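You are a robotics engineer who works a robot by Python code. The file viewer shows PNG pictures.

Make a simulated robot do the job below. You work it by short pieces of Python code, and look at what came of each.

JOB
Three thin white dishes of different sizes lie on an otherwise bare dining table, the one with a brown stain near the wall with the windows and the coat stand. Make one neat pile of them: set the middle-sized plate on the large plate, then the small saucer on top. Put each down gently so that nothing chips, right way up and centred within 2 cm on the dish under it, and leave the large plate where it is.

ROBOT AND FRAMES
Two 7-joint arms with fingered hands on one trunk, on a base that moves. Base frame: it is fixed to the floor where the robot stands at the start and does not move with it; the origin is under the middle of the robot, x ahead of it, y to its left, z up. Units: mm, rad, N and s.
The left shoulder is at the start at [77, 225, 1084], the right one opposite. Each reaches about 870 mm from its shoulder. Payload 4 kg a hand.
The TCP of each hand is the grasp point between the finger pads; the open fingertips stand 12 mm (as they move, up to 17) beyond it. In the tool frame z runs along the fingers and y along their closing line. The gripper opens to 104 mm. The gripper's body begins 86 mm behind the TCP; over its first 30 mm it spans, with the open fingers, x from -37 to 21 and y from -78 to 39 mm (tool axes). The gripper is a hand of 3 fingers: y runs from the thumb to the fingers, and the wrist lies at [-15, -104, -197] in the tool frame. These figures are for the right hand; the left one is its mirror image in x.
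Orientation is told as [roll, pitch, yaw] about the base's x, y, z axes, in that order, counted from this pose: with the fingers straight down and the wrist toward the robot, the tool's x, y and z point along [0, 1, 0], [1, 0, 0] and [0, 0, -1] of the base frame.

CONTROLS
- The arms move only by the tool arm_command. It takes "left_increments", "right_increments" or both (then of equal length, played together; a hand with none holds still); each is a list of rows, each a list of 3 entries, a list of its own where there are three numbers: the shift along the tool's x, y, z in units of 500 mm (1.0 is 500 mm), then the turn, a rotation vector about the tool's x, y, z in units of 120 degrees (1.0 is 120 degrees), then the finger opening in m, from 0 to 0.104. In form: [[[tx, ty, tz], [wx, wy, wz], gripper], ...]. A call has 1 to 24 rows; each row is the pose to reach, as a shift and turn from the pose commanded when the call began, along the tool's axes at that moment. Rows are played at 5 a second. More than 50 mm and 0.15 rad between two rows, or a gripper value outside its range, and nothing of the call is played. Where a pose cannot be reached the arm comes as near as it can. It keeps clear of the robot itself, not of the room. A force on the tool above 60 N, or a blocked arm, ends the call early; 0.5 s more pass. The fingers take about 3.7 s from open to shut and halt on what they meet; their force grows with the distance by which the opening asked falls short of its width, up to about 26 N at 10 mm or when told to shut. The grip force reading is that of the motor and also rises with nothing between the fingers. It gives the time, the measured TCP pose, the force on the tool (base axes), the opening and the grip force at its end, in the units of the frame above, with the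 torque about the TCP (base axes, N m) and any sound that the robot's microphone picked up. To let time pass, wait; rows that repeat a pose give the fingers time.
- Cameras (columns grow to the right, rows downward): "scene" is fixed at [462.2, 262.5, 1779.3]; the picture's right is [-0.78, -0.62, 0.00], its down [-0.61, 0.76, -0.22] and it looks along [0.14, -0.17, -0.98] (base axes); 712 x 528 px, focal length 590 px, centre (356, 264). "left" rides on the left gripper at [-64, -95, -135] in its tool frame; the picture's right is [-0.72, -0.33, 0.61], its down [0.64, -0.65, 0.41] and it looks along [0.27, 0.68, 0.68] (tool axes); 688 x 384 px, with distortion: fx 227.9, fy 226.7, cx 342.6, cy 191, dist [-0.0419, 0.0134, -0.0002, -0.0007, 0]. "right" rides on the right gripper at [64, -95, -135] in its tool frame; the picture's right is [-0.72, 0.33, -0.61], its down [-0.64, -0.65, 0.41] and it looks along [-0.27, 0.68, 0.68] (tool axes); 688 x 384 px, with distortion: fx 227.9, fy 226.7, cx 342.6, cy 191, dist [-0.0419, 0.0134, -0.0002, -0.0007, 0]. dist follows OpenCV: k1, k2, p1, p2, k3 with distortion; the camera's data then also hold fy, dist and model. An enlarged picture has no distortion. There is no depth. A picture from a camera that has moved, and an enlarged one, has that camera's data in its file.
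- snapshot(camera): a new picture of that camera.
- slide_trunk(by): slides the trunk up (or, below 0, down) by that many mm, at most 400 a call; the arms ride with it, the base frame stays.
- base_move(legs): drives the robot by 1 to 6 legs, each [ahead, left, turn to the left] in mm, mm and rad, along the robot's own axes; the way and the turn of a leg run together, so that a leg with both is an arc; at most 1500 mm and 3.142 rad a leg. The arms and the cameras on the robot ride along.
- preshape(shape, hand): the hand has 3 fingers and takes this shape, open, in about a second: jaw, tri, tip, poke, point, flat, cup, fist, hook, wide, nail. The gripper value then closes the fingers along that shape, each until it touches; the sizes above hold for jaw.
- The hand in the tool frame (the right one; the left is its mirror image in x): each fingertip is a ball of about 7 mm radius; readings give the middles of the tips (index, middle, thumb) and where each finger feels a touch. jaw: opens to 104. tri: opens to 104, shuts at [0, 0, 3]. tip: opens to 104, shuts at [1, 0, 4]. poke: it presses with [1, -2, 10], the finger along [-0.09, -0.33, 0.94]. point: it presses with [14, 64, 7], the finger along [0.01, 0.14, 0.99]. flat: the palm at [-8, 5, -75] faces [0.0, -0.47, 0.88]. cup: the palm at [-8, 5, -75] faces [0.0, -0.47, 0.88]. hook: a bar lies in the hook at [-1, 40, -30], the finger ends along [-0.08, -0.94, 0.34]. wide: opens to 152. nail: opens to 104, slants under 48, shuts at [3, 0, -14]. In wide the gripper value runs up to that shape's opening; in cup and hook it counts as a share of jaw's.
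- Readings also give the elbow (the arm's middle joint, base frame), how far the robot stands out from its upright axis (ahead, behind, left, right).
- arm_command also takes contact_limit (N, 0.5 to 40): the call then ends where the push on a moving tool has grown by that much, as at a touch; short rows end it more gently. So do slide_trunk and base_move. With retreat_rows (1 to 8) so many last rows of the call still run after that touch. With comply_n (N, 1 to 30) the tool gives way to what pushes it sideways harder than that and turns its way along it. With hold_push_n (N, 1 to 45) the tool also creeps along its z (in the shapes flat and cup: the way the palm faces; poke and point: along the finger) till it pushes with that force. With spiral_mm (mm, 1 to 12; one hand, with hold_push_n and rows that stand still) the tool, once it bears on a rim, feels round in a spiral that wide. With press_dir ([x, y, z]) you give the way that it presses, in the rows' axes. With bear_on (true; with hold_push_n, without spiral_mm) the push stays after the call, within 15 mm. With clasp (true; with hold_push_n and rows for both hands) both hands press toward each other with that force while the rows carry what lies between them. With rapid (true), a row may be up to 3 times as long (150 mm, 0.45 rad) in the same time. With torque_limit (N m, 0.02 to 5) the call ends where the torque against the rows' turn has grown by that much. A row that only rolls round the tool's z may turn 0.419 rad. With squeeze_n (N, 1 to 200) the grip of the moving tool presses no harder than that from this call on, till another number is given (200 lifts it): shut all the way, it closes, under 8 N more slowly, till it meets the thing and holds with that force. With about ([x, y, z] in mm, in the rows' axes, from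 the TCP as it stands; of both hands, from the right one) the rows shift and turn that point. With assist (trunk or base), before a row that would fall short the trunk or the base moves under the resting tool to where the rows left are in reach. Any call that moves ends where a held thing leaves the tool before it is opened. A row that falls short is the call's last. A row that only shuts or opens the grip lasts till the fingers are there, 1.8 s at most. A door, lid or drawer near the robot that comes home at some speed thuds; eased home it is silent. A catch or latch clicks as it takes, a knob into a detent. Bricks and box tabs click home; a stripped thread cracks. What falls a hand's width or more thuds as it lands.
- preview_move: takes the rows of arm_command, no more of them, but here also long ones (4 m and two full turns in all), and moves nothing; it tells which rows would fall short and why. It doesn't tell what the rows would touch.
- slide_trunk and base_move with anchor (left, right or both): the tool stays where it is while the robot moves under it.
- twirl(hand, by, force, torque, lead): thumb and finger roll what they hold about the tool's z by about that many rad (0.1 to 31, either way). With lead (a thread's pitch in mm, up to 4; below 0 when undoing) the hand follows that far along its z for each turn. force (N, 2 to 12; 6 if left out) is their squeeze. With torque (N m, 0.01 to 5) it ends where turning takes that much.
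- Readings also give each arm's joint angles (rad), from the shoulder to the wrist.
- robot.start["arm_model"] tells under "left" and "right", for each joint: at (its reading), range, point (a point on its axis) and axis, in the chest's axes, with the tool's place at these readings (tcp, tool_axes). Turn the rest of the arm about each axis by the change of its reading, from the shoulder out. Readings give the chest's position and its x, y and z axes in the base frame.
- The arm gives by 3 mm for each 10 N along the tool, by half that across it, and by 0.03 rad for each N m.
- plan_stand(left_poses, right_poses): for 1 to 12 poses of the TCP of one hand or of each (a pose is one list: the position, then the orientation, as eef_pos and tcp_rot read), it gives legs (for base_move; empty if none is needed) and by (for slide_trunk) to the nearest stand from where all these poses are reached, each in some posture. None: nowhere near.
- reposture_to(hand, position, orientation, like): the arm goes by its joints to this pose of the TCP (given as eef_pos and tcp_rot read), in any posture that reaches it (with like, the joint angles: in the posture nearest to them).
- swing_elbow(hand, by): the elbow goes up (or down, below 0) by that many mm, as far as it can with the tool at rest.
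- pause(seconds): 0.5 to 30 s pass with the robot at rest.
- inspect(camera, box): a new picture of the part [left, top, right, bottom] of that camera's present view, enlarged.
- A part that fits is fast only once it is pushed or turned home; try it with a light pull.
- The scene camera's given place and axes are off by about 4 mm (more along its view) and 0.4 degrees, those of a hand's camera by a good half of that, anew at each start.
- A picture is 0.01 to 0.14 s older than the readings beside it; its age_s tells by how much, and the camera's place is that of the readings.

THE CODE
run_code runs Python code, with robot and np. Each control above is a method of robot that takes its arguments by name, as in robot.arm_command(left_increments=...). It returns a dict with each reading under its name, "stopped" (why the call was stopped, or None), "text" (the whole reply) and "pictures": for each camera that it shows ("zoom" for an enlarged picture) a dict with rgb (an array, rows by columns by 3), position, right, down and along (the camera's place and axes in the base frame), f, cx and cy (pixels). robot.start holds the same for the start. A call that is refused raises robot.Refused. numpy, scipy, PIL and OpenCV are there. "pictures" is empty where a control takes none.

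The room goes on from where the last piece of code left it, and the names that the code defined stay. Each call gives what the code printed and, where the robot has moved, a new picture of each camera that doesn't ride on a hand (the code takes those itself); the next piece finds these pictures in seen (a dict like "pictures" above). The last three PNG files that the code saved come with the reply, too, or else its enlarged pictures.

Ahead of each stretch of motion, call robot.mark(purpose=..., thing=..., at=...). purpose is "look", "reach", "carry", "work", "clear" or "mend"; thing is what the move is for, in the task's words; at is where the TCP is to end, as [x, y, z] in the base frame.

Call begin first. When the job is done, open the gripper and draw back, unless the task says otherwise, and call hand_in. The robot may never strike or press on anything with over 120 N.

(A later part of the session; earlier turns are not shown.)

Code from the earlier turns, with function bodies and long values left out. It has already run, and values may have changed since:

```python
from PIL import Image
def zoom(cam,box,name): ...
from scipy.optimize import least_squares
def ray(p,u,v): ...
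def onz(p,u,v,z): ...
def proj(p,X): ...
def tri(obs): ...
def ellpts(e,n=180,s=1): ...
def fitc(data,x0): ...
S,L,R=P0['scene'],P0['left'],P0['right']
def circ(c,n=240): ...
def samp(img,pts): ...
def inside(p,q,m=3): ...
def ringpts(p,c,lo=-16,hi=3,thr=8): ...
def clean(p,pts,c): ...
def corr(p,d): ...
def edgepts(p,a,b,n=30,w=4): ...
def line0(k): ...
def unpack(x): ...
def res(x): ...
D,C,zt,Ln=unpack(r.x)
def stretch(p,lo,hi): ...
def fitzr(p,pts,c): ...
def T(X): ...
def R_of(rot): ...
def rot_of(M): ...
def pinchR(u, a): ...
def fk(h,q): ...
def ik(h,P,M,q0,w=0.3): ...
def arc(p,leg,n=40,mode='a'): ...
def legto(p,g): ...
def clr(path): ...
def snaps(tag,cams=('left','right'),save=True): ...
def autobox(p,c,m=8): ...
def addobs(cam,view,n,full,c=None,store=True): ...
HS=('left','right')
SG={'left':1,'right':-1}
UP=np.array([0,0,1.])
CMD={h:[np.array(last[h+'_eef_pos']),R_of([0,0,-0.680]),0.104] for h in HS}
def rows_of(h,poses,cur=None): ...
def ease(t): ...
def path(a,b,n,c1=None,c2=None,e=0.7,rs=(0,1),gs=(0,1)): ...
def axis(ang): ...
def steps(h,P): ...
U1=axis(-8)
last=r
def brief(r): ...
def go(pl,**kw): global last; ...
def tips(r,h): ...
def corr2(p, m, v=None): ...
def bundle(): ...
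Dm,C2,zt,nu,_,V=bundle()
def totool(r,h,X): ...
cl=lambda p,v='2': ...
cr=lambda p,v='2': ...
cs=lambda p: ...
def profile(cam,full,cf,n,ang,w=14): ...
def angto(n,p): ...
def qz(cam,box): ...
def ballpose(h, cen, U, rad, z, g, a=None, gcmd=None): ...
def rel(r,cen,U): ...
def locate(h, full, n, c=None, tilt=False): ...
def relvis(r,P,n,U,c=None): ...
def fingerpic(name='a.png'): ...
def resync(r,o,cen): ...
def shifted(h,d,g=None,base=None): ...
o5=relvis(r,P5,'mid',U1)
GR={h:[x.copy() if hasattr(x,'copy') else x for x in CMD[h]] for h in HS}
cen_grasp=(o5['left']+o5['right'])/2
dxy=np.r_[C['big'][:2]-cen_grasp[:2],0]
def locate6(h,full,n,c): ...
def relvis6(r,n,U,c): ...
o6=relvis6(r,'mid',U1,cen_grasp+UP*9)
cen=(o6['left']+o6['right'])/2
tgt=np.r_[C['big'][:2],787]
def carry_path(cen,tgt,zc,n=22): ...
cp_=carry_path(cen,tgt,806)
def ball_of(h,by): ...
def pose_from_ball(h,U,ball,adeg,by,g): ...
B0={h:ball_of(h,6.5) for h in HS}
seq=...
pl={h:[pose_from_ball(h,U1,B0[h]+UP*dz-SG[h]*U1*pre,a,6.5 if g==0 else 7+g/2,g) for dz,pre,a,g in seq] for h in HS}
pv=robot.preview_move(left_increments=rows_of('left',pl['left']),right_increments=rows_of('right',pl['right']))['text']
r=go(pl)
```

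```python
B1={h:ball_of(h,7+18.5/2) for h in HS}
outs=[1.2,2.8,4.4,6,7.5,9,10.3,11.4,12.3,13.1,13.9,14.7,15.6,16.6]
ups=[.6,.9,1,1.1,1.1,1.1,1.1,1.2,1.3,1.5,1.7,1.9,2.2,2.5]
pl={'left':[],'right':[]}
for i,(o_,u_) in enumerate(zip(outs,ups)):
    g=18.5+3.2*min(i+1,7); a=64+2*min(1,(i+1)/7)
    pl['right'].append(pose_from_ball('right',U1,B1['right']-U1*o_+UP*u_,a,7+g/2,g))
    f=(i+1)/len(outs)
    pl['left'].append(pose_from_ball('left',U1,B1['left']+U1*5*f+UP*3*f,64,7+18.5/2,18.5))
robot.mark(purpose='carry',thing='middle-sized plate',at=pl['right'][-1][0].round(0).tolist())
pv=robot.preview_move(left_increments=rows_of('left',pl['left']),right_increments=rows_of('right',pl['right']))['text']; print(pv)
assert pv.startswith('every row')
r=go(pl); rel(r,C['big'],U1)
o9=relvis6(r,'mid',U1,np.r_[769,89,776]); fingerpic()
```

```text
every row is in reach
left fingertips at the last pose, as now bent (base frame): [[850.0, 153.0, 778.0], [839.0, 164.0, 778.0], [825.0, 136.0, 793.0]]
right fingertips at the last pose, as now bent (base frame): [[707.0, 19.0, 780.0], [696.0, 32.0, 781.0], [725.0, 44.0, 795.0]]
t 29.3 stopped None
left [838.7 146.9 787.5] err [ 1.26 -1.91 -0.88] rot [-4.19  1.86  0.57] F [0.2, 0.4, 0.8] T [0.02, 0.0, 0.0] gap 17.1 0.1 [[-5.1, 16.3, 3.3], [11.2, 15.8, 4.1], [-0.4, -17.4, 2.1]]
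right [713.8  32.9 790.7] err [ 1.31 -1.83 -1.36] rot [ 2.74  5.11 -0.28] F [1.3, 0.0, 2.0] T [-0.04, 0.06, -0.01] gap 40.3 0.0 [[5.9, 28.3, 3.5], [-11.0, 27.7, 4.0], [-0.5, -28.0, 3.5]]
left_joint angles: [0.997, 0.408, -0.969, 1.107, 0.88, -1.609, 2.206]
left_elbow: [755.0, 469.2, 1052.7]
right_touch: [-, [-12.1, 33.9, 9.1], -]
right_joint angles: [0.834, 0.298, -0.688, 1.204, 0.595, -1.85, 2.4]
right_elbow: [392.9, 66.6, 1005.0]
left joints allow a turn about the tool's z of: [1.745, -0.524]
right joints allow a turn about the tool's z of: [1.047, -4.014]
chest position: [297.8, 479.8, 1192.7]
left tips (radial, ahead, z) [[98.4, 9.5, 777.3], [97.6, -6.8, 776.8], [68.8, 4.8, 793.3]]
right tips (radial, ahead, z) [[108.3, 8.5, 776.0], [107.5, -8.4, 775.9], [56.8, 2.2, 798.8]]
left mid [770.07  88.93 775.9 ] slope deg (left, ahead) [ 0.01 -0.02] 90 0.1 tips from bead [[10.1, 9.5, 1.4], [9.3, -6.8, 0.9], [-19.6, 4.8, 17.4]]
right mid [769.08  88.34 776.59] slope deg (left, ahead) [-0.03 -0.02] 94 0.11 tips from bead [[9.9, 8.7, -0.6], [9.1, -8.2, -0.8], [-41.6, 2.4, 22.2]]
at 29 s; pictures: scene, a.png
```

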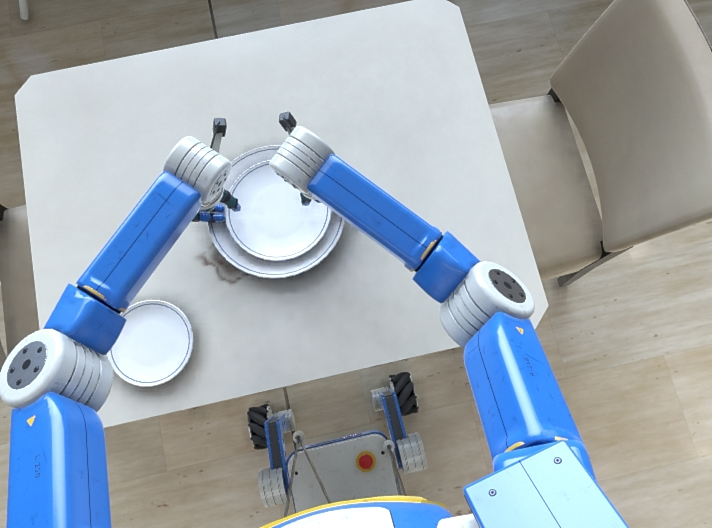

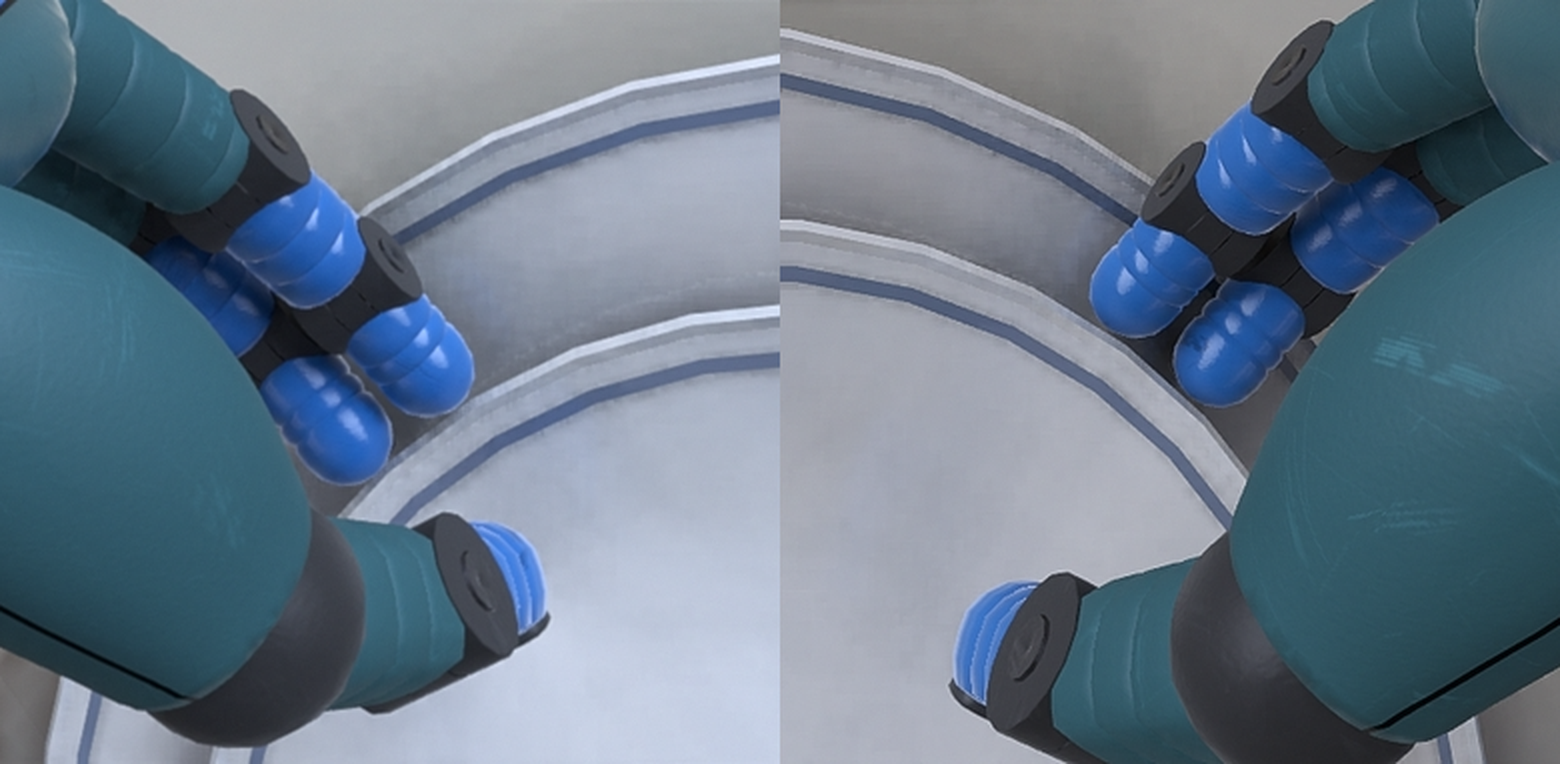

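```python
MID=np.r_[(o9['left']+o9['right'])/2,C['mid'][3]]
U2=axis(8); A2=54
B2={h:ball_of(h,7+CMD[h][2]*500)+np.array([1.2,-1.6,-0.5]) for h in HS}
for h in HS: CMD[h][0]=CMD[h][0]+np.array([1.2,-1.6,-0.5])
c0=(B2['left']+B2['right'])/2; r0=np.linalg.norm(B2['left']-B2['right'])/2; c1=C['small'][:3]
n=20; pl={h:[] for h in HS}; sm=lambda u,a,b:ease(np.clip((u-a)/(b-a),0,1)); clear=[]
for i in range(1,n+1):
    u=i/n; s=sm(u,0.07,0.85); U=axis(-8+16*s); c=c0+(c1-c0)*s
    rad=r0+4*sm(u,0,0.15)+(85-r0-4)*sm(u,0.55,1)
    for h in HS:
        z=B2[h][2]+(815-B2[h][2])*sm(u,0,0.27)+(764.5-815)*sm(u,0.64,1)
        a0={'left':64,'right':66}[h]; a=a0+(A2-a0)*sm(u,0.1,0.7)
        g0=CMD[h][2]*1000; g=g0 if i<5 else max(13,g0-5.6*(i-4))
        ball=np.r_[c[:2],z]+SG[h]*U*rad+np.r_[(B2[h]-c0-SG[h]*U1*r0)[:2],0]*(1-s)
        P=pose_from_ball(h,U,ball,a,7+g/2,g); pl[h].append(P)
        pts=[ball,P[0]+P[1]@[0,-8-g/2,3],ball+SG[h]*U*17]
        clear.append(min(np.hypot(max(0,np.hypot(*(q-k[:3])[:2])-k[3]-7),max(0,q[2]-k[2]-2))-8 for q in pts for k in (MID,C['big'],C['small'])))
print(np.round(clear).reshape(-1,2).T,[steps(h,pl[h]) for h in HS])
pv=robot.preview_move(left_increments=rows_of('left',pl['left']),right_increments=rows_of('right',pl['right']))['text']; print(pv)
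assert pv.startswith('every row') and min(clear[4:-2])>0
robot.mark(purpose='reach',thing='small saucer',at=ballpose('right',C['small'],U2,74.8,759.2,13,np.radians(A2))[0].round(0).tolist())
r=go(pl); rel(r,C['small'],U2)
o10=relvis6(r,'small',U2,C['small']); fingerpic()
```

```text
[[ 0.  8. 19. 28. 36. 47. 60. 60. 45. 39. 39. 39. 39. 36. 30. 23. 15.  7.  4.  3.]
 [-0.  6. 13. 22. 28. 29. 29. 29. 29. 30. 35. 41. 54. 62. 44. 27. 15.  7.  4.  3.]] [(np.float64(32.38343566255385), 0.03427283446011472), (np.float64(28.917187723931626), 0.0371507639531142)]
every row is in reach
left fingertips at the last pose, as now bent (base frame): [[842.0, 477.0, 763.0], [828.0, 486.0, 764.0], [824.0, 457.0, 784.0]]
right fingertips at the last pose, as now bent (base frame): [[749.0, 319.0, 756.0], [735.0, 328.0, 756.0], [767.0, 360.0, 790.0]]
t 34.3 stopped None
left [831.3 470.1 775.1] err [-2.32 -0.3  -0.57] rot [-5.78  7.24 -2.93] F [-0.2, 0.4, 0.6] T [0.0, -0.05, 0.05] gap 13.3 0.0 [[-6.0, 13.1, 4.0], [10.6, 14.1, 3.2], [-0.3, -14.1, 3.4]]
right [755.2 338.5 776.4] err [ 0.33 -0.89  0.73] rot [ 0.97  4.14 -5.04] F [0.1, 0.8, -0.8] T [0.01, 0.01, 0.01] gap 12.5 0.0 [[6.1, 13.1, 4.5], [-11.1, 14.0, 3.6], [-0.3, -15.0, 2.9]]
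left_joint angles: [0.182, 1.223, -0.567, 1.965, 1.094, -1.379, 2.334]
left_elbow: [726.3, 799.5, 1075.4]
right_joint angles: [0.911, 0.005, -1.108, 1.311, 0.808, -1.648, 2.745]
right_elbow: [449.9, 151.2, 1003.0]
left joints allow a turn about the tool's z of: [6.283, -1.047]
right joints allow a turn about the tool's z of: [0.698, -6.283]
chest position: [298.8, 482.4, 1192.3]
left tips (radial, ahead, z) [[83.1, 6.8, 764.1], [84.4, -9.8, 764.2], [61.6, 1.0, 780.8]]
right tips (radial, ahead, z) [[85.0, 9.4, 765.0], [86.2, -7.8, 765.3], [63.2, 3.1, 782.9]]
left small [943.08 398.49 940.97] slope deg (left, ahead) [79.46  7.73] 18 0.0 tips from bead [[-59.9, -126.7, -176.3], [-58.6, -143.3, -175.8], [-81.4, -132.4, -129.1]]
right small [811.88 351.69 891.57] slope deg (left, ahead) [-65.52   4.2 ] 16 0.0 tips from bead [[-23.3, -35.8, -179.4], [-22.1, -53.0, -179.2], [-45.2, -42.0, -136.1]]
at 34 s; pictures: scene, a.png
```

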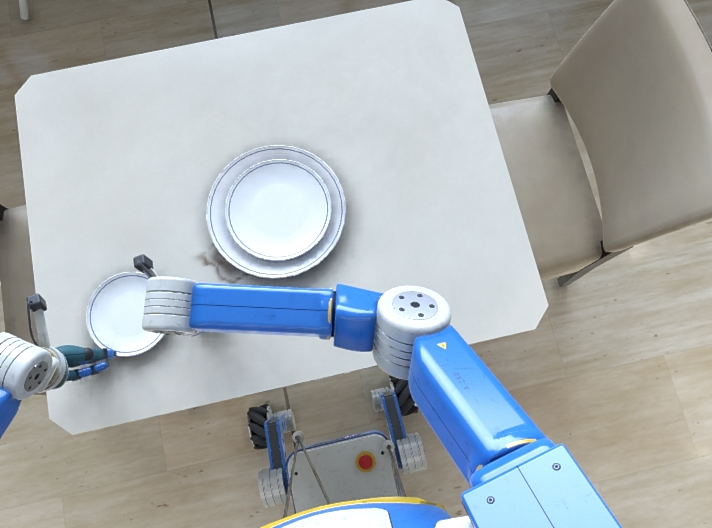

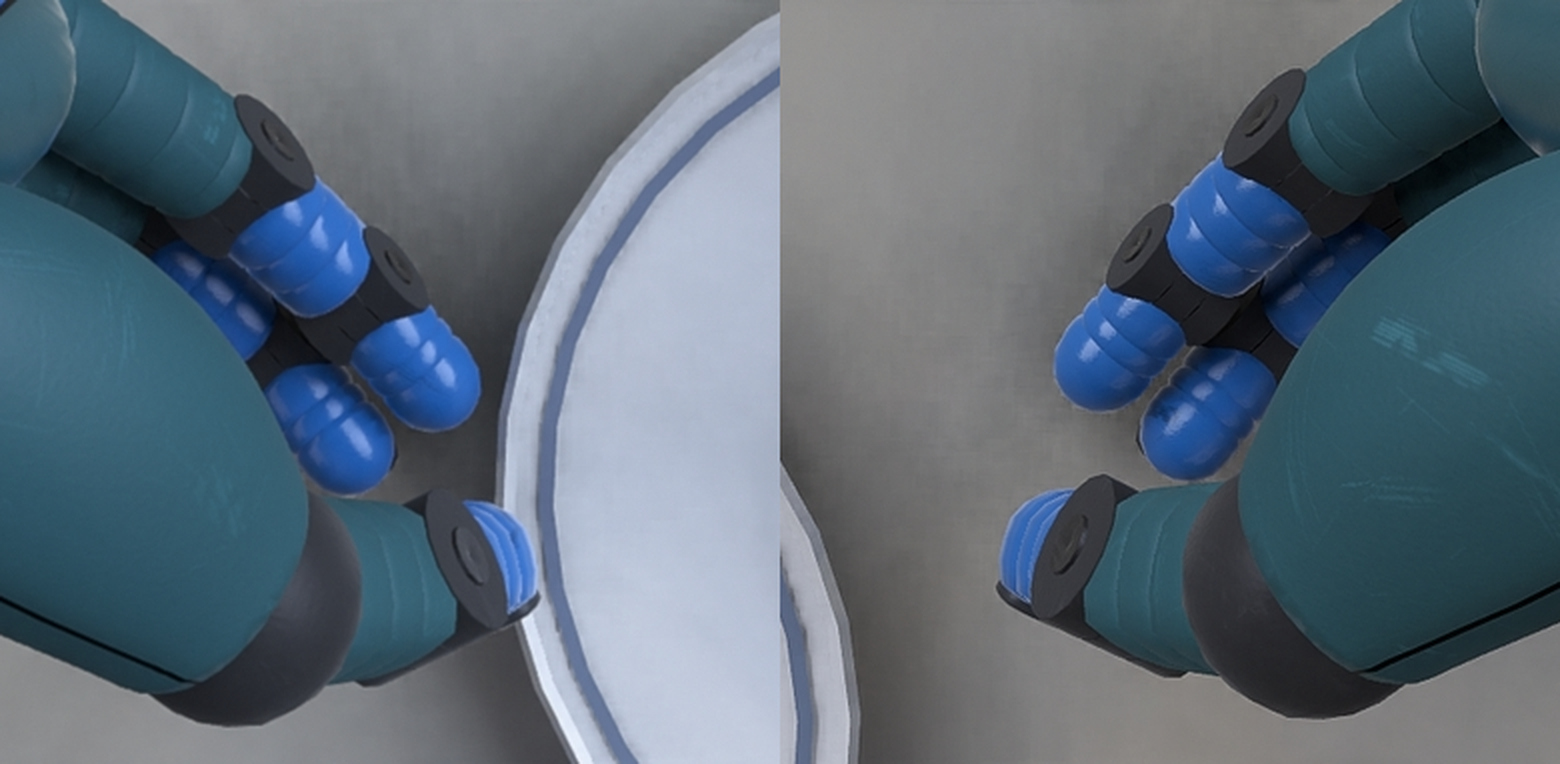

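```python
print(last['text']); R10=last
Sx=seen['scene']; g=onz(cs(Sx),129,314,765.5)[0]; print(g)
o10=relvis6(last,'small',U2,g)
def scene_ring(n,c):
    c=np.r_[c[:3],C[n][3]]; p=cs(qz('scene',autobox(S,c))); pts=ringpts(p,c,-7,7); pts,x=clean(p,pts,c); return x,len(pts)
print('small',scene_ring('small',g),'mid',scene_ring('mid',MID),'big',scene_ring('big',C['big']),C['big'])
P10=snaps('10'); Image.fromarray(qz('scene',[30,250,220,400])['rgb']).save('a.png')
```

```text
time: 34.3
left_eef_pos: [831.3, 470.1, 775.1]
left_tcp_rot: [0.004, 0.637, 1.029]
left_ft_force: [-0.2, 0.4, 0.6]
left_torque: [0.0, -0.05, 0.05]
left_finger_gap: 13.3
left_finger_force: 0.0
left_shape: jaw
left_fingertips: [[-6.0, 13.1, 4.0], [10.6, 14.1, 3.2], [-0.3, -14.1, 3.4]]
left_joint angles: [0.182, 1.223, -0.567, 1.965, 1.094, -1.379, 2.334]
left_elbow: [726.3, 799.5, 1075.4]
right_eef_pos: [755.2, 338.5, 776.4]
right_tcp_rot: [-0.005, 0.627, -2.12]
right_ft_force: [0.1, 0.8, -0.8]
right_torque: [0.01, 0.01, 0.01]
right_finger_gap: 12.5
right_finger_force: 0.0
right_shape: jaw
right_fingertips: [[6.1, 13.1, 4.5], [-11.1, 14.0, 3.6], [-0.3, -15.0, 2.9]]
right_joint angles: [0.911, 0.005, -1.108, 1.311, 0.808, -1.648, 2.745]
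right_elbow: [449.9, 151.2, 1003.0]
left joints allow a turn about the tool's z of: [6.283, -1.047]
right joints allow a turn about the tool's z of: [0.698, -6.283]
trunk travel left (down, up): [-608.0, 332.0]
robot x, y, heading: [292.5, 483.3, -0.681]
stands out: [531.0, 338.0, 597.0, 308.0]
chest position: [298.8, 482.4, 1192.3]
chest axes: [[0.7777, -0.6287, -0.0022], [0.6287, 0.7777, -0.0022], [0.0031, 0.0003, 1.0]]
[854.04 392.36 765.5 ]
left small [854.31 390.35 765.04] slope deg (left, ahead) [-0.05  0.12] 170 0.07 tips from bead [[-7.2, -54.8, -0.8], [-5.9, -71.4, -0.7], [-28.7, -60.5, 15.9]]
right small [855.16 392.75 765.09] slope deg (left, ahead) [0.02 0.11] 149 0.07 tips from bead [[34.2, -51.7, 0.1], [35.3, -68.9, 0.4], [12.3, -57.9, 17.9]]
small (array([854.42, 391.55,  66.73]), 126) mid (array([769.74,  89.25,  87.7 ]), 179) big (array([773.21,  91.9 , 117.53]), 180) [773.29  91.99 770.36 117.52]
at 34 s; pictures: left_10.png, right_10.png, a.png
```

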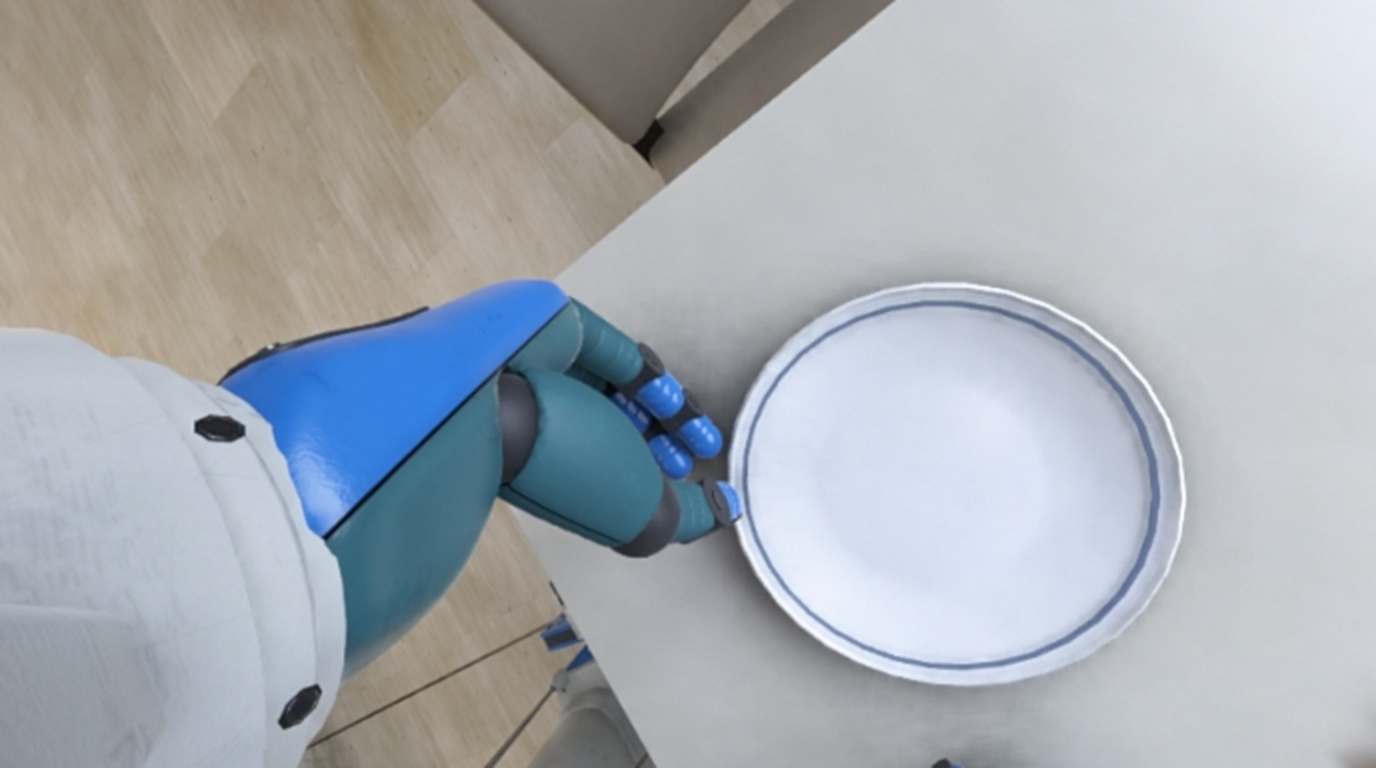

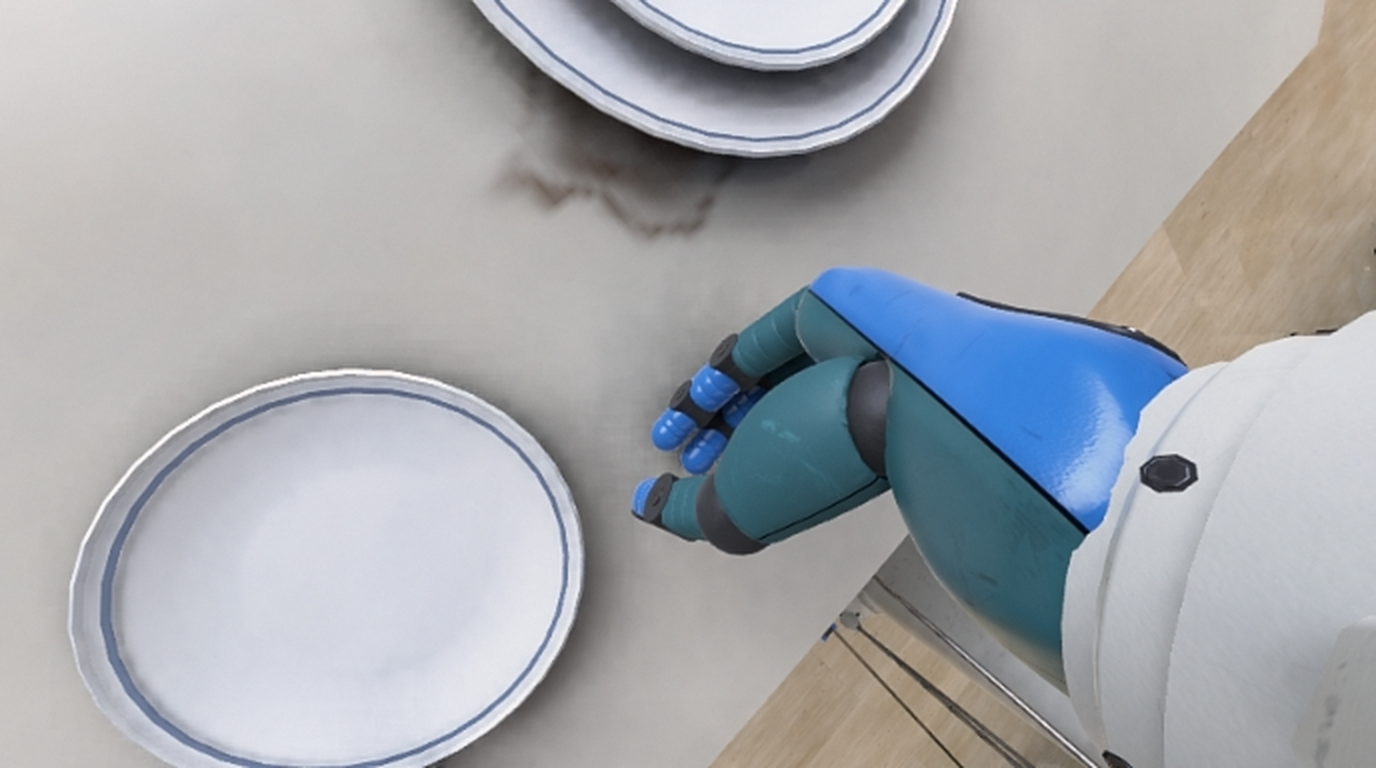

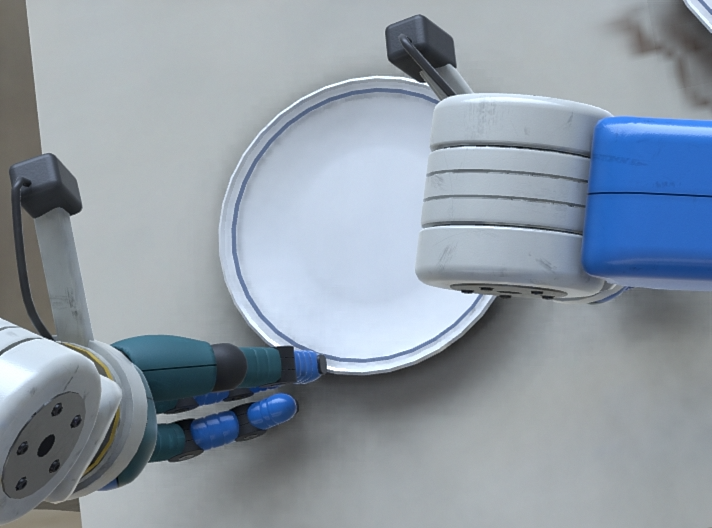

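```python
SM=np.array([854.6,391.5,765.3,66.72]); resync(R10,o10,SM)
t2=np.cross(U2,UP); pl={}
for h in HS:
    e=ballpose(h,SM,U2,84,763,13,np.radians(A2)); p0=CMD[h][0]; u=SG[h]*U2
    if h=='left': pl[h]=path(CMD[h],e,8,p0+u*22+t2*10,e[0]+u*7-t2*24)
    else: pl[h]=path(CMD[h],e,8,p0+t2*22-u*4,e[0]+u*10-t2*15)
    print([round(np.hypot(*(p+M@[-6*SG[h],13.5,4]-SM[:3])[:2]),1) for p,M,g in pl[h]])
robot.mark(purpose='reach',thing='small saucer',at=ballpose('right',SM,U2,74.8,759.2,13,np.radians(A2))[0].round(0).tolist())
pv=robot.preview_move(left_increments=rows_of('left',pl['left']),right_increments=rows_of('right',pl['right']))['text']
assert pv.startswith('every row')
r=go(pl); rel(r,SM,U2)
o11=relvis6(r,'small',U2,SM); fingerpic()
```

```text
[np.float64(86.9), np.float64(89.1), np.float64(90.3), np.float64(90.0), np.float64(88.6), np.float64(86.9), np.float64(85.3), np.float64(84.4)]
[np.float64(115.8), np.float64(111.2), np.float64(105.4), np.float64(99.4), np.float64(93.8), np.float64(89.4), np.float64(86.2), np.float64(84.4)]
t 36.3 stopped None
left [897.5 454.6 774.9] err [ 1.81 -0.21  0.73] rot [-4.95  8.62 -4.11] F [-0.1, 1.1, -0.5] T [-0.02, 0.01, 0.0] gap 13.3 0.0 [[-6.0, 13.1, 4.0], [10.6, 14.1, 3.2], [-0.3, -14.1, 3.4]]
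right [818.9 327.6 772.8] err [ 0.93  2.09 -1.37] rot [1.8  5.53 1.14] F [0.8, -0.1, 0.8] T [0.02, 0.0, 0.0] gap 12.5 0.1 [[6.1, 13.1, 4.5], [-11.1, 14.0, 3.6], [-0.3, -15.0, 2.9]]
left_joint angles: [0.337, 1.159, -0.607, 1.724, 1.143, -1.396, 2.185]
left_elbow: [748.3, 764.5, 1070.3]
right_joint angles: [1.152, -0.101, -1.223, 0.908, 1.051, -1.44, 2.625]
right_elbow: [501.9, 176.7, 1056.8]
left joints allow a turn about the tool's z of: [1.396, -1.396]
right joints allow a turn about the tool's z of: [0.349, -3.491]
chest position: [299.1, 482.7, 1191.9]
left tips (radial, ahead, z) [[84.3, 10.2, 763.9], [85.7, -6.4, 764.0], [62.8, 4.5, 780.6]]
right tips (radial, ahead, z) [[81.1, 8.4, 761.4], [82.4, -8.8, 761.7], [59.3, 2.0, 779.3]]
left small [855.23 392.26 763.77] slope deg (left, ahead) [ 0.   -0.06] 125 0.08 tips from bead [[11.5, 10.1, 0.1], [12.9, -6.5, 0.2], [-10.0, 4.4, 16.8]]
right small [855.37 393.18 764.81] slope deg (left, ahead) [-0.07 -0.03] 124 0.07 tips from bead [[11.1, 8.6, -3.5], [12.4, -8.6, -3.2], [-10.7, 2.2, 14.4]]
at 36 s; pictures: scene, a.png
```

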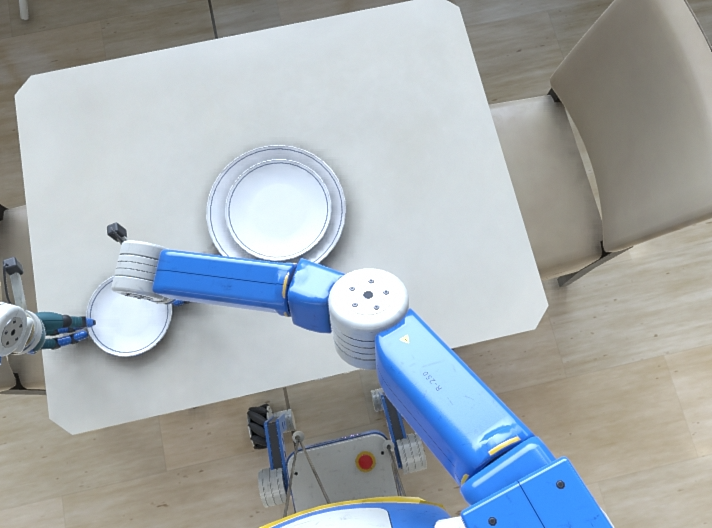

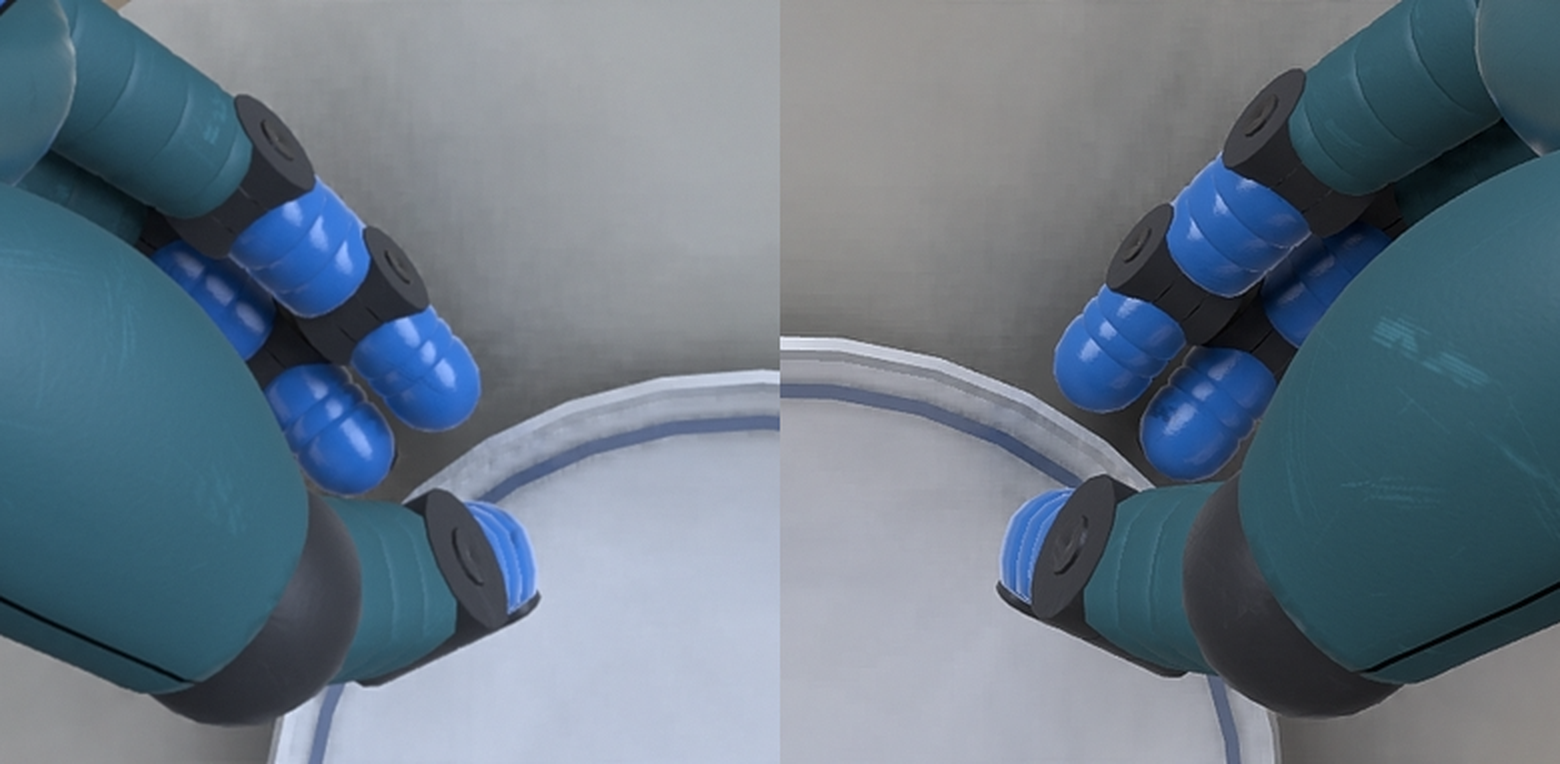

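```python
dd={'left':-9.7*U2-6.9*UP-1.5*t2,'right':9.4*U2-3.7*UP}
pl={h:path(CMD[h],shifted(h,dd[h]),6,CMD[h][0]+dd[h]*np.array([.12,.12,.6]),CMD[h][0]+dd[h]*np.array([.5,.5,1]),e=0.3) for h in HS}
r=go(pl,contact_limit=7); rel(r,SM,U2)
o12=relvis6(r,'small',U2,SM); fingerpic()
```

```text
t 38.1 stopped None
left [891.1 447.9 770.3] err [1.69 0.63 3.03] rot [ 0.66  2.43 -0.33] F [0.5, 2.6, 3.2] T [0.14, -0.03, -0.05] gap 12.2 0.0 [[-6.2, 14.4, 3.9], [11.0, 13.7, 4.1], [-0.3, -14.1, 3.4]]
right [822.4 335.  770.8] err [-0.41  1.43  0.33] rot [-2.47  6.21  1.96] F [-1.0, -0.9, 1.5] T [-0.04, 0.01, 0.01] gap 12.6 0.1 [[6.1, 13.1, 4.5], [-11.1, 14.0, 3.6], [-0.3, -15.0, 2.9]]
left_touch: [[-6.6, 9.3, -0.4], [10.8, 32.0, 0.7], -]
left_joint angles: [0.346, 1.133, -0.625, 1.724, 1.115, -1.4, 2.208]
left_elbow: [744.7, 758.8, 1064.4]
right_touch: [-, [-11.0, 32.5, 1.2], -]
right_joint angles: [1.258, -0.117, -1.398, 0.846, 1.253, -1.335, 2.653]
right_elbow: [515.8, 181.5, 1082.1]
left joints allow a turn about the tool's z of: [1.396, -1.396]
right joints allow a turn about the tool's z of: [0.349, -3.491]
chest position: [299.0, 482.8, 1192.1]
left tips (radial, ahead, z) [[76.5, 8.4, 758.7], [75.8, -8.8, 759.0], [53.7, 2.5, 775.8]]
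right tips (radial, ahead, z) [[73.0, 7.6, 759.5], [74.3, -9.6, 759.8], [51.1, 1.2, 777.2]]
left small [856.61 393.04 765.44] slope deg (left, ahead) [-0.06 -0.05] 122 0.08 tips from bead [[2.3, 7.5, -6.7], [1.6, -9.7, -6.4], [-20.4, 1.6, 10.5]]
right small [855.46 393.07 766.59] slope deg (left, ahead) [-0.27 -0.11] 123 0.08 tips from bead [[3.0, 7.7, -7.5], [4.3, -9.5, -7.2], [-18.9, 1.3, 10.4]]
at 38 s; pictures: scene, a.png
```

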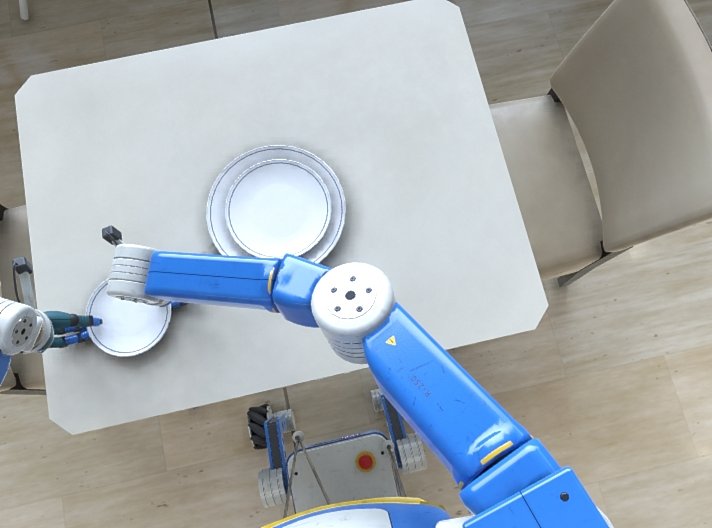

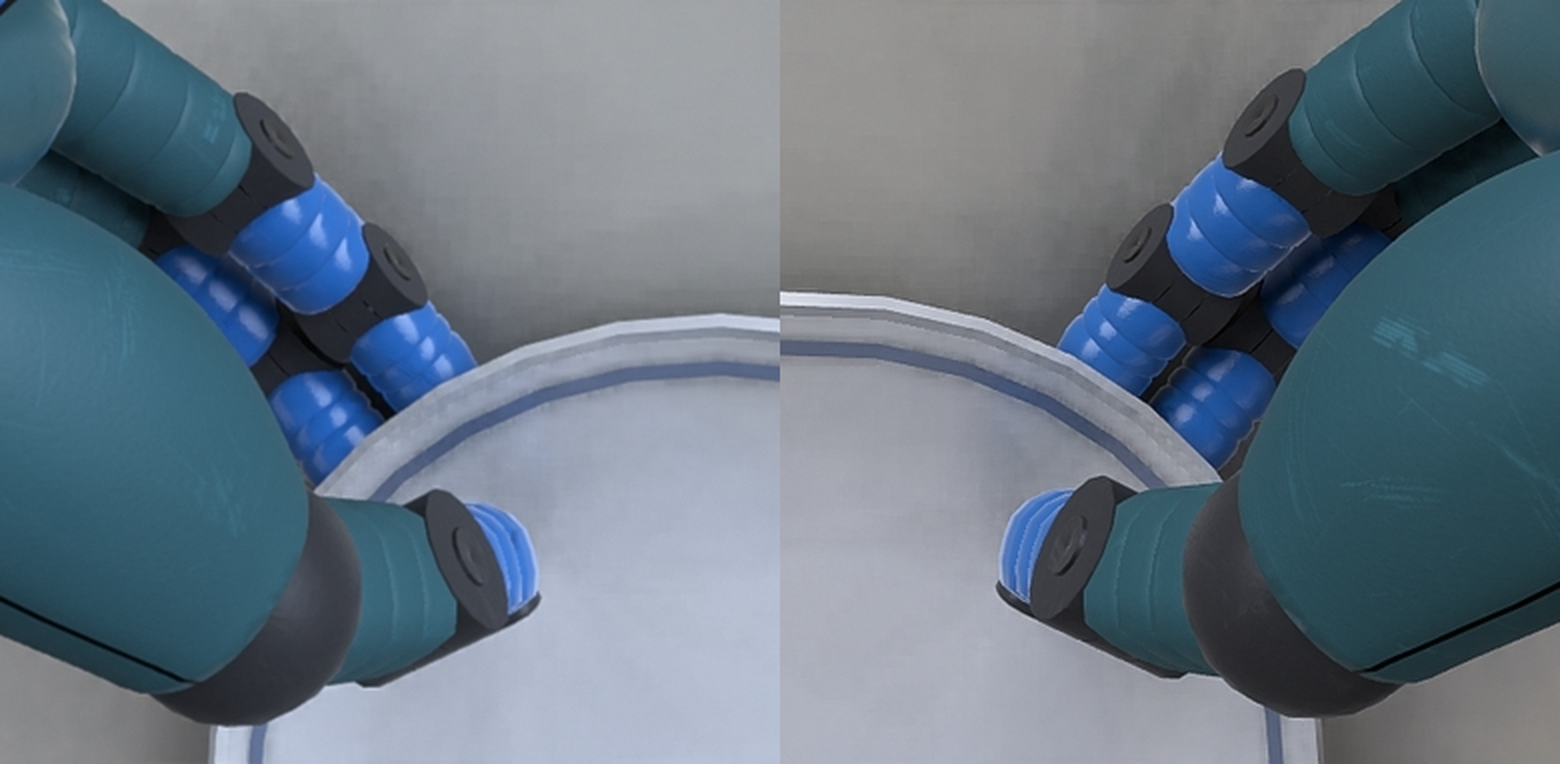

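```python
MID=np.array([769.7,89.1,776.25,87.7])
robot.mark(purpose='carry',thing='small saucer',at=(np.r_[MID[:2],795]-axis(0)*62).round(0).tolist())
z0={'left':1.2,'right':0}
pl={h:[shifted(h,UP*0,0.0)]+[shifted(h,UP*(z+z0[h]),0.0) for z in (0.5,2.5,6)] for h in HS}
r=go(pl,squeeze_n=10); rel(r,SM,U2)
o13=relvis6(r,'small',U2,SM[:3]+UP*8); fingerpic()
```

```text
t 40.0 stopped None
left [890.3 447.9 774.9] err [0.89 0.63 0.43] rot [-2.35  5.18 -2.92] F [0.6, -0.1, -0.4] T [-0.03, 0.0, 0.01] gap 3.9 9.5 [[-6.2, 11.2, 2.6], [11.3, 9.0, 2.8], [-0.2, -6.0, 2.0]]
right [822.7 334.7 774.2] err [-0.11  1.13 -2.27] rot [2.25 2.42 0.38] F [0.4, -0.3, -0.7] T [0.04, -0.03, 0.0] gap 5.6 10.2 [[5.9, 9.6, 3.8], [-11.3, 12.4, 2.9], [-0.3, -5.5, 2.6]]
left_touch: [[-6.4, 9.3, -2.4], [11.4, 3.9, -0.2], [0.3, -1.2, 5.7]]
left_joint angles: [0.344, 1.143, -0.616, 1.74, 1.127, -1.407, 2.213]
left_elbow: [746.8, 762.3, 1065.5]
right_touch: [[5.0, 5.9, 1.1], [-11.0, 8.8, -0.9], [-0.2, -0.9, 6.0]]
right_joint angles: [1.297, -0.103, -1.447, 0.864, 1.321, -1.311, 2.669]
right_elbow: [515.7, 177.8, 1096.0]
left joints allow a turn about the tool's z of: [1.396, -1.396]
right joints allow a turn about the tool's z of: [0.349, -3.491]
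chest position: [299.5, 482.2, 1192.2]
left tips (radial, ahead, z) [[74.2, 7.7, 766.2], [72.4, -9.8, 767.4], [60.7, 1.7, 776.8]]
right tips (radial, ahead, z) [[70.6, 7.8, 765.5], [73.4, -9.4, 764.6], [59.1, 1.6, 775.3]]
left small [856.37 393.43 771.49] slope deg (left, ahead) [ 0.43 -1.09] 123 0.08 tips from bead [[-0.2, 7.2, -5.7], [-2.0, -10.3, -4.9], [-13.7, 1.2, 4.9]]
right small [856.18 394.1  771.45] slope deg (left, ahead) [ 0.31 -1.05] 124 0.08 tips from bead [[1.9, 7.8, -5.4], [4.7, -9.4, -6.6], [-9.6, 1.6, 4.2]]
at 40 s; pictures: scene, a.png
```

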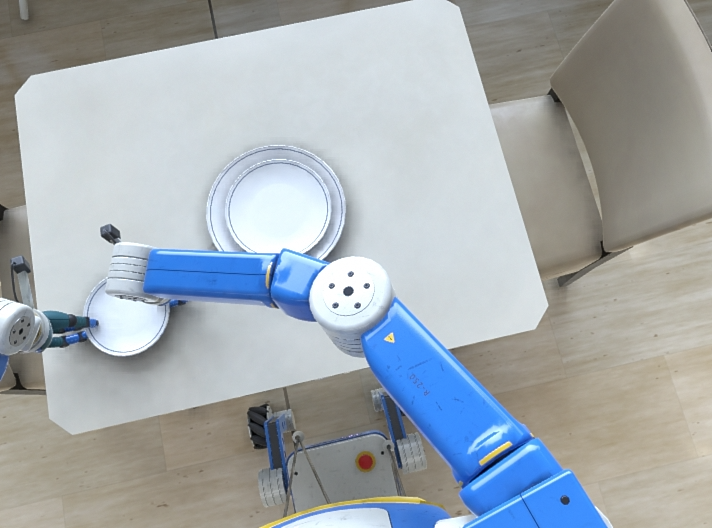

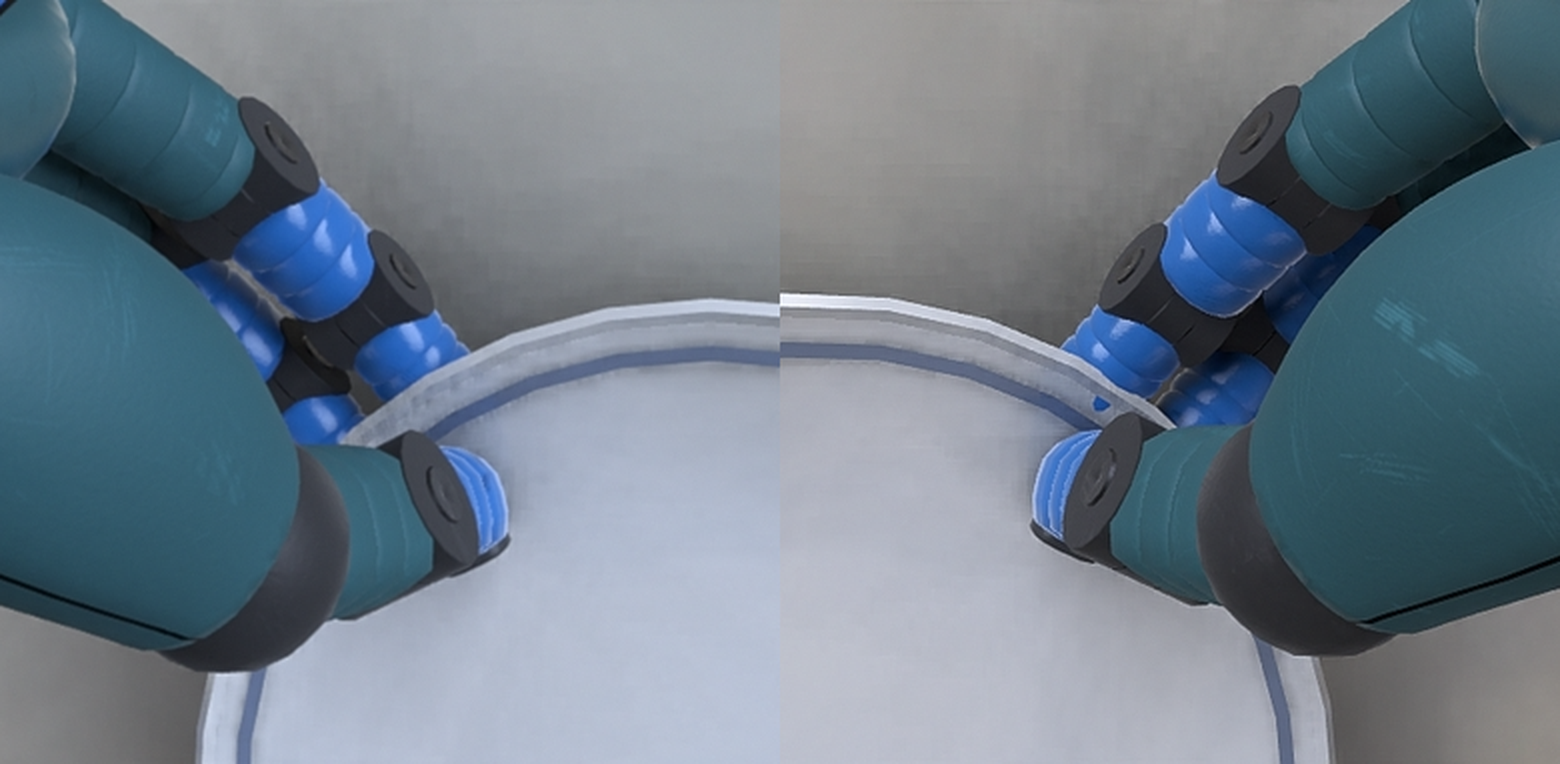

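```python
cen=(o13['left']+o13['right'])/2-np.array([0.5,0.8,0])
tgt=np.r_[MID[:2],796.5]
cp_=carry_path(cen,tgt,812); print(np.array([[np.hypot(*(d+cen-tgt)[:2]),d[2]+cen[2]] for d in cp_]).round(0).tolist())
pl={h:[shifted(h,d-SG[h]*U2*0.8*min(1,(i+1)/2)) for i,d in enumerate(cp_)] for h in HS}
ex={h:[pose_from_ball(h,U2,np.r_[MID[:2],780]+SG[h]*U2*73,58,7+24,48),pose_from_ball(h,U2,np.r_[MID[:2],782]+SG[h]*U2*83,58,7+27,54)] for h in HS}
pv=robot.preview_move(left_increments=rows_of('left',pl['left']+ex['left']),right_increments=rows_of('right',pl['right']+ex['right']))['text']; print(pv)
assert pv.startswith('every row')
r=go(pl); rel(r,MID,U2)
o14=relvis6(r,'small',U2,tgt); fingerpic()
```

```text
[[316.0, 774.0], [316.0, 782.0], [312.0, 791.0], [303.0, 801.0], [290.0, 808.0], [274.0, 812.0], [254.0, 812.0], [232.0, 812.0], [208.0, 812.0], [183.0, 812.0], [158.0, 812.0], [132.0, 812.0], [107.0, 812.0], [84.0, 812.0], [62.0, 812.0], [42.0, 812.0], [26.0, 811.0], [13.0, 809.0], [4.0, 805.0], [0.0, 801.0], [0.0, 798.0], [0.0, 796.0]]
every row is in reach
left fingertips at the last pose, as now bent (base frame): [[811.0, 139.0, 796.0], [794.0, 146.0, 796.0], [798.0, 130.0, 806.0]]
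right fingertips at the last pose, as now bent (base frame): [[744.0, 33.0, 793.0], [728.0, 39.0, 792.0], [745.0, 46.0, 803.0]]
t 45.5 stopped None
left [803.1 142.4 802. ] err [ 0.18 -0.31  2.5 ] rot [-1.49  4.67 -0.92] F [0.3, 2.8, -1.3] T [-0.02, 0.03, -0.01] gap 3.5 10.2 [[-4.7, 11.1, 2.6], [11.5, 8.2, 4.4], [-0.2, -6.0, 2.0]]
right [736.9  31.8 798.8] err [-0.25  1.41 -2.7 ] rot [3.93 5.19 0.73] F [-0.7, -3.5, -1.5] T [0.02, -0.02, -0.03] gap 4.2 10.3 [[6.2, 8.6, 3.3], [-10.8, 12.8, 3.1], [-0.3, -5.5, 2.6]]
left_touch: [[-5.4, 8.4, -1.8], [10.6, 4.2, 1.0], [0.0, -1.0, 5.8]]
left_joint angles: [0.895, 0.449, -0.864, 1.288, 0.944, -1.614, 2.517]
left_elbow: [755.4, 496.3, 1029.1]
right_touch: [[5.7, 6.1, 0.9], [-10.2, 7.8, -1.5], [-0.3, -1.0, 5.9]]
right_joint angles: [1.223, 0.585, -1.421, 1.173, 1.431, -1.272, 2.272]
right_elbow: [400.1, -2.9, 1125.6]
left joints allow a turn about the tool's z of: [3.84, -1.222]
right joints allow a turn about the tool's z of: [0.698, -2.967]
chest position: [296.9, 478.1, 1192.1]
left tips (radial, ahead, z) [[70.3, 5.8, 793.3], [66.9, -10.4, 793.6], [56.9, 1.4, 803.9]]
right tips (radial, ahead, z) [[71.0, 7.6, 791.0], [74.5, -9.5, 788.8], [60.0, 1.1, 799.9]]
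left small [770.16  88.16 798.12] slope deg (left, ahead) [ 1.03 -1.54] 123 0.07 tips from bead [[-0.9, 5.0, -5.9], [-4.3, -11.2, -6.0], [-14.4, 0.5, 4.8]]
right small [768.05  89.32 797.56] slope deg (left, ahead) [ 0.86 -1.58] 123 0.08 tips from bead [[-1.5, 9.1, -5.2], [2.1, -7.9, -7.8], [-12.5, 2.6, 3.3]]
at 46 s; pictures: scene, a.png
```

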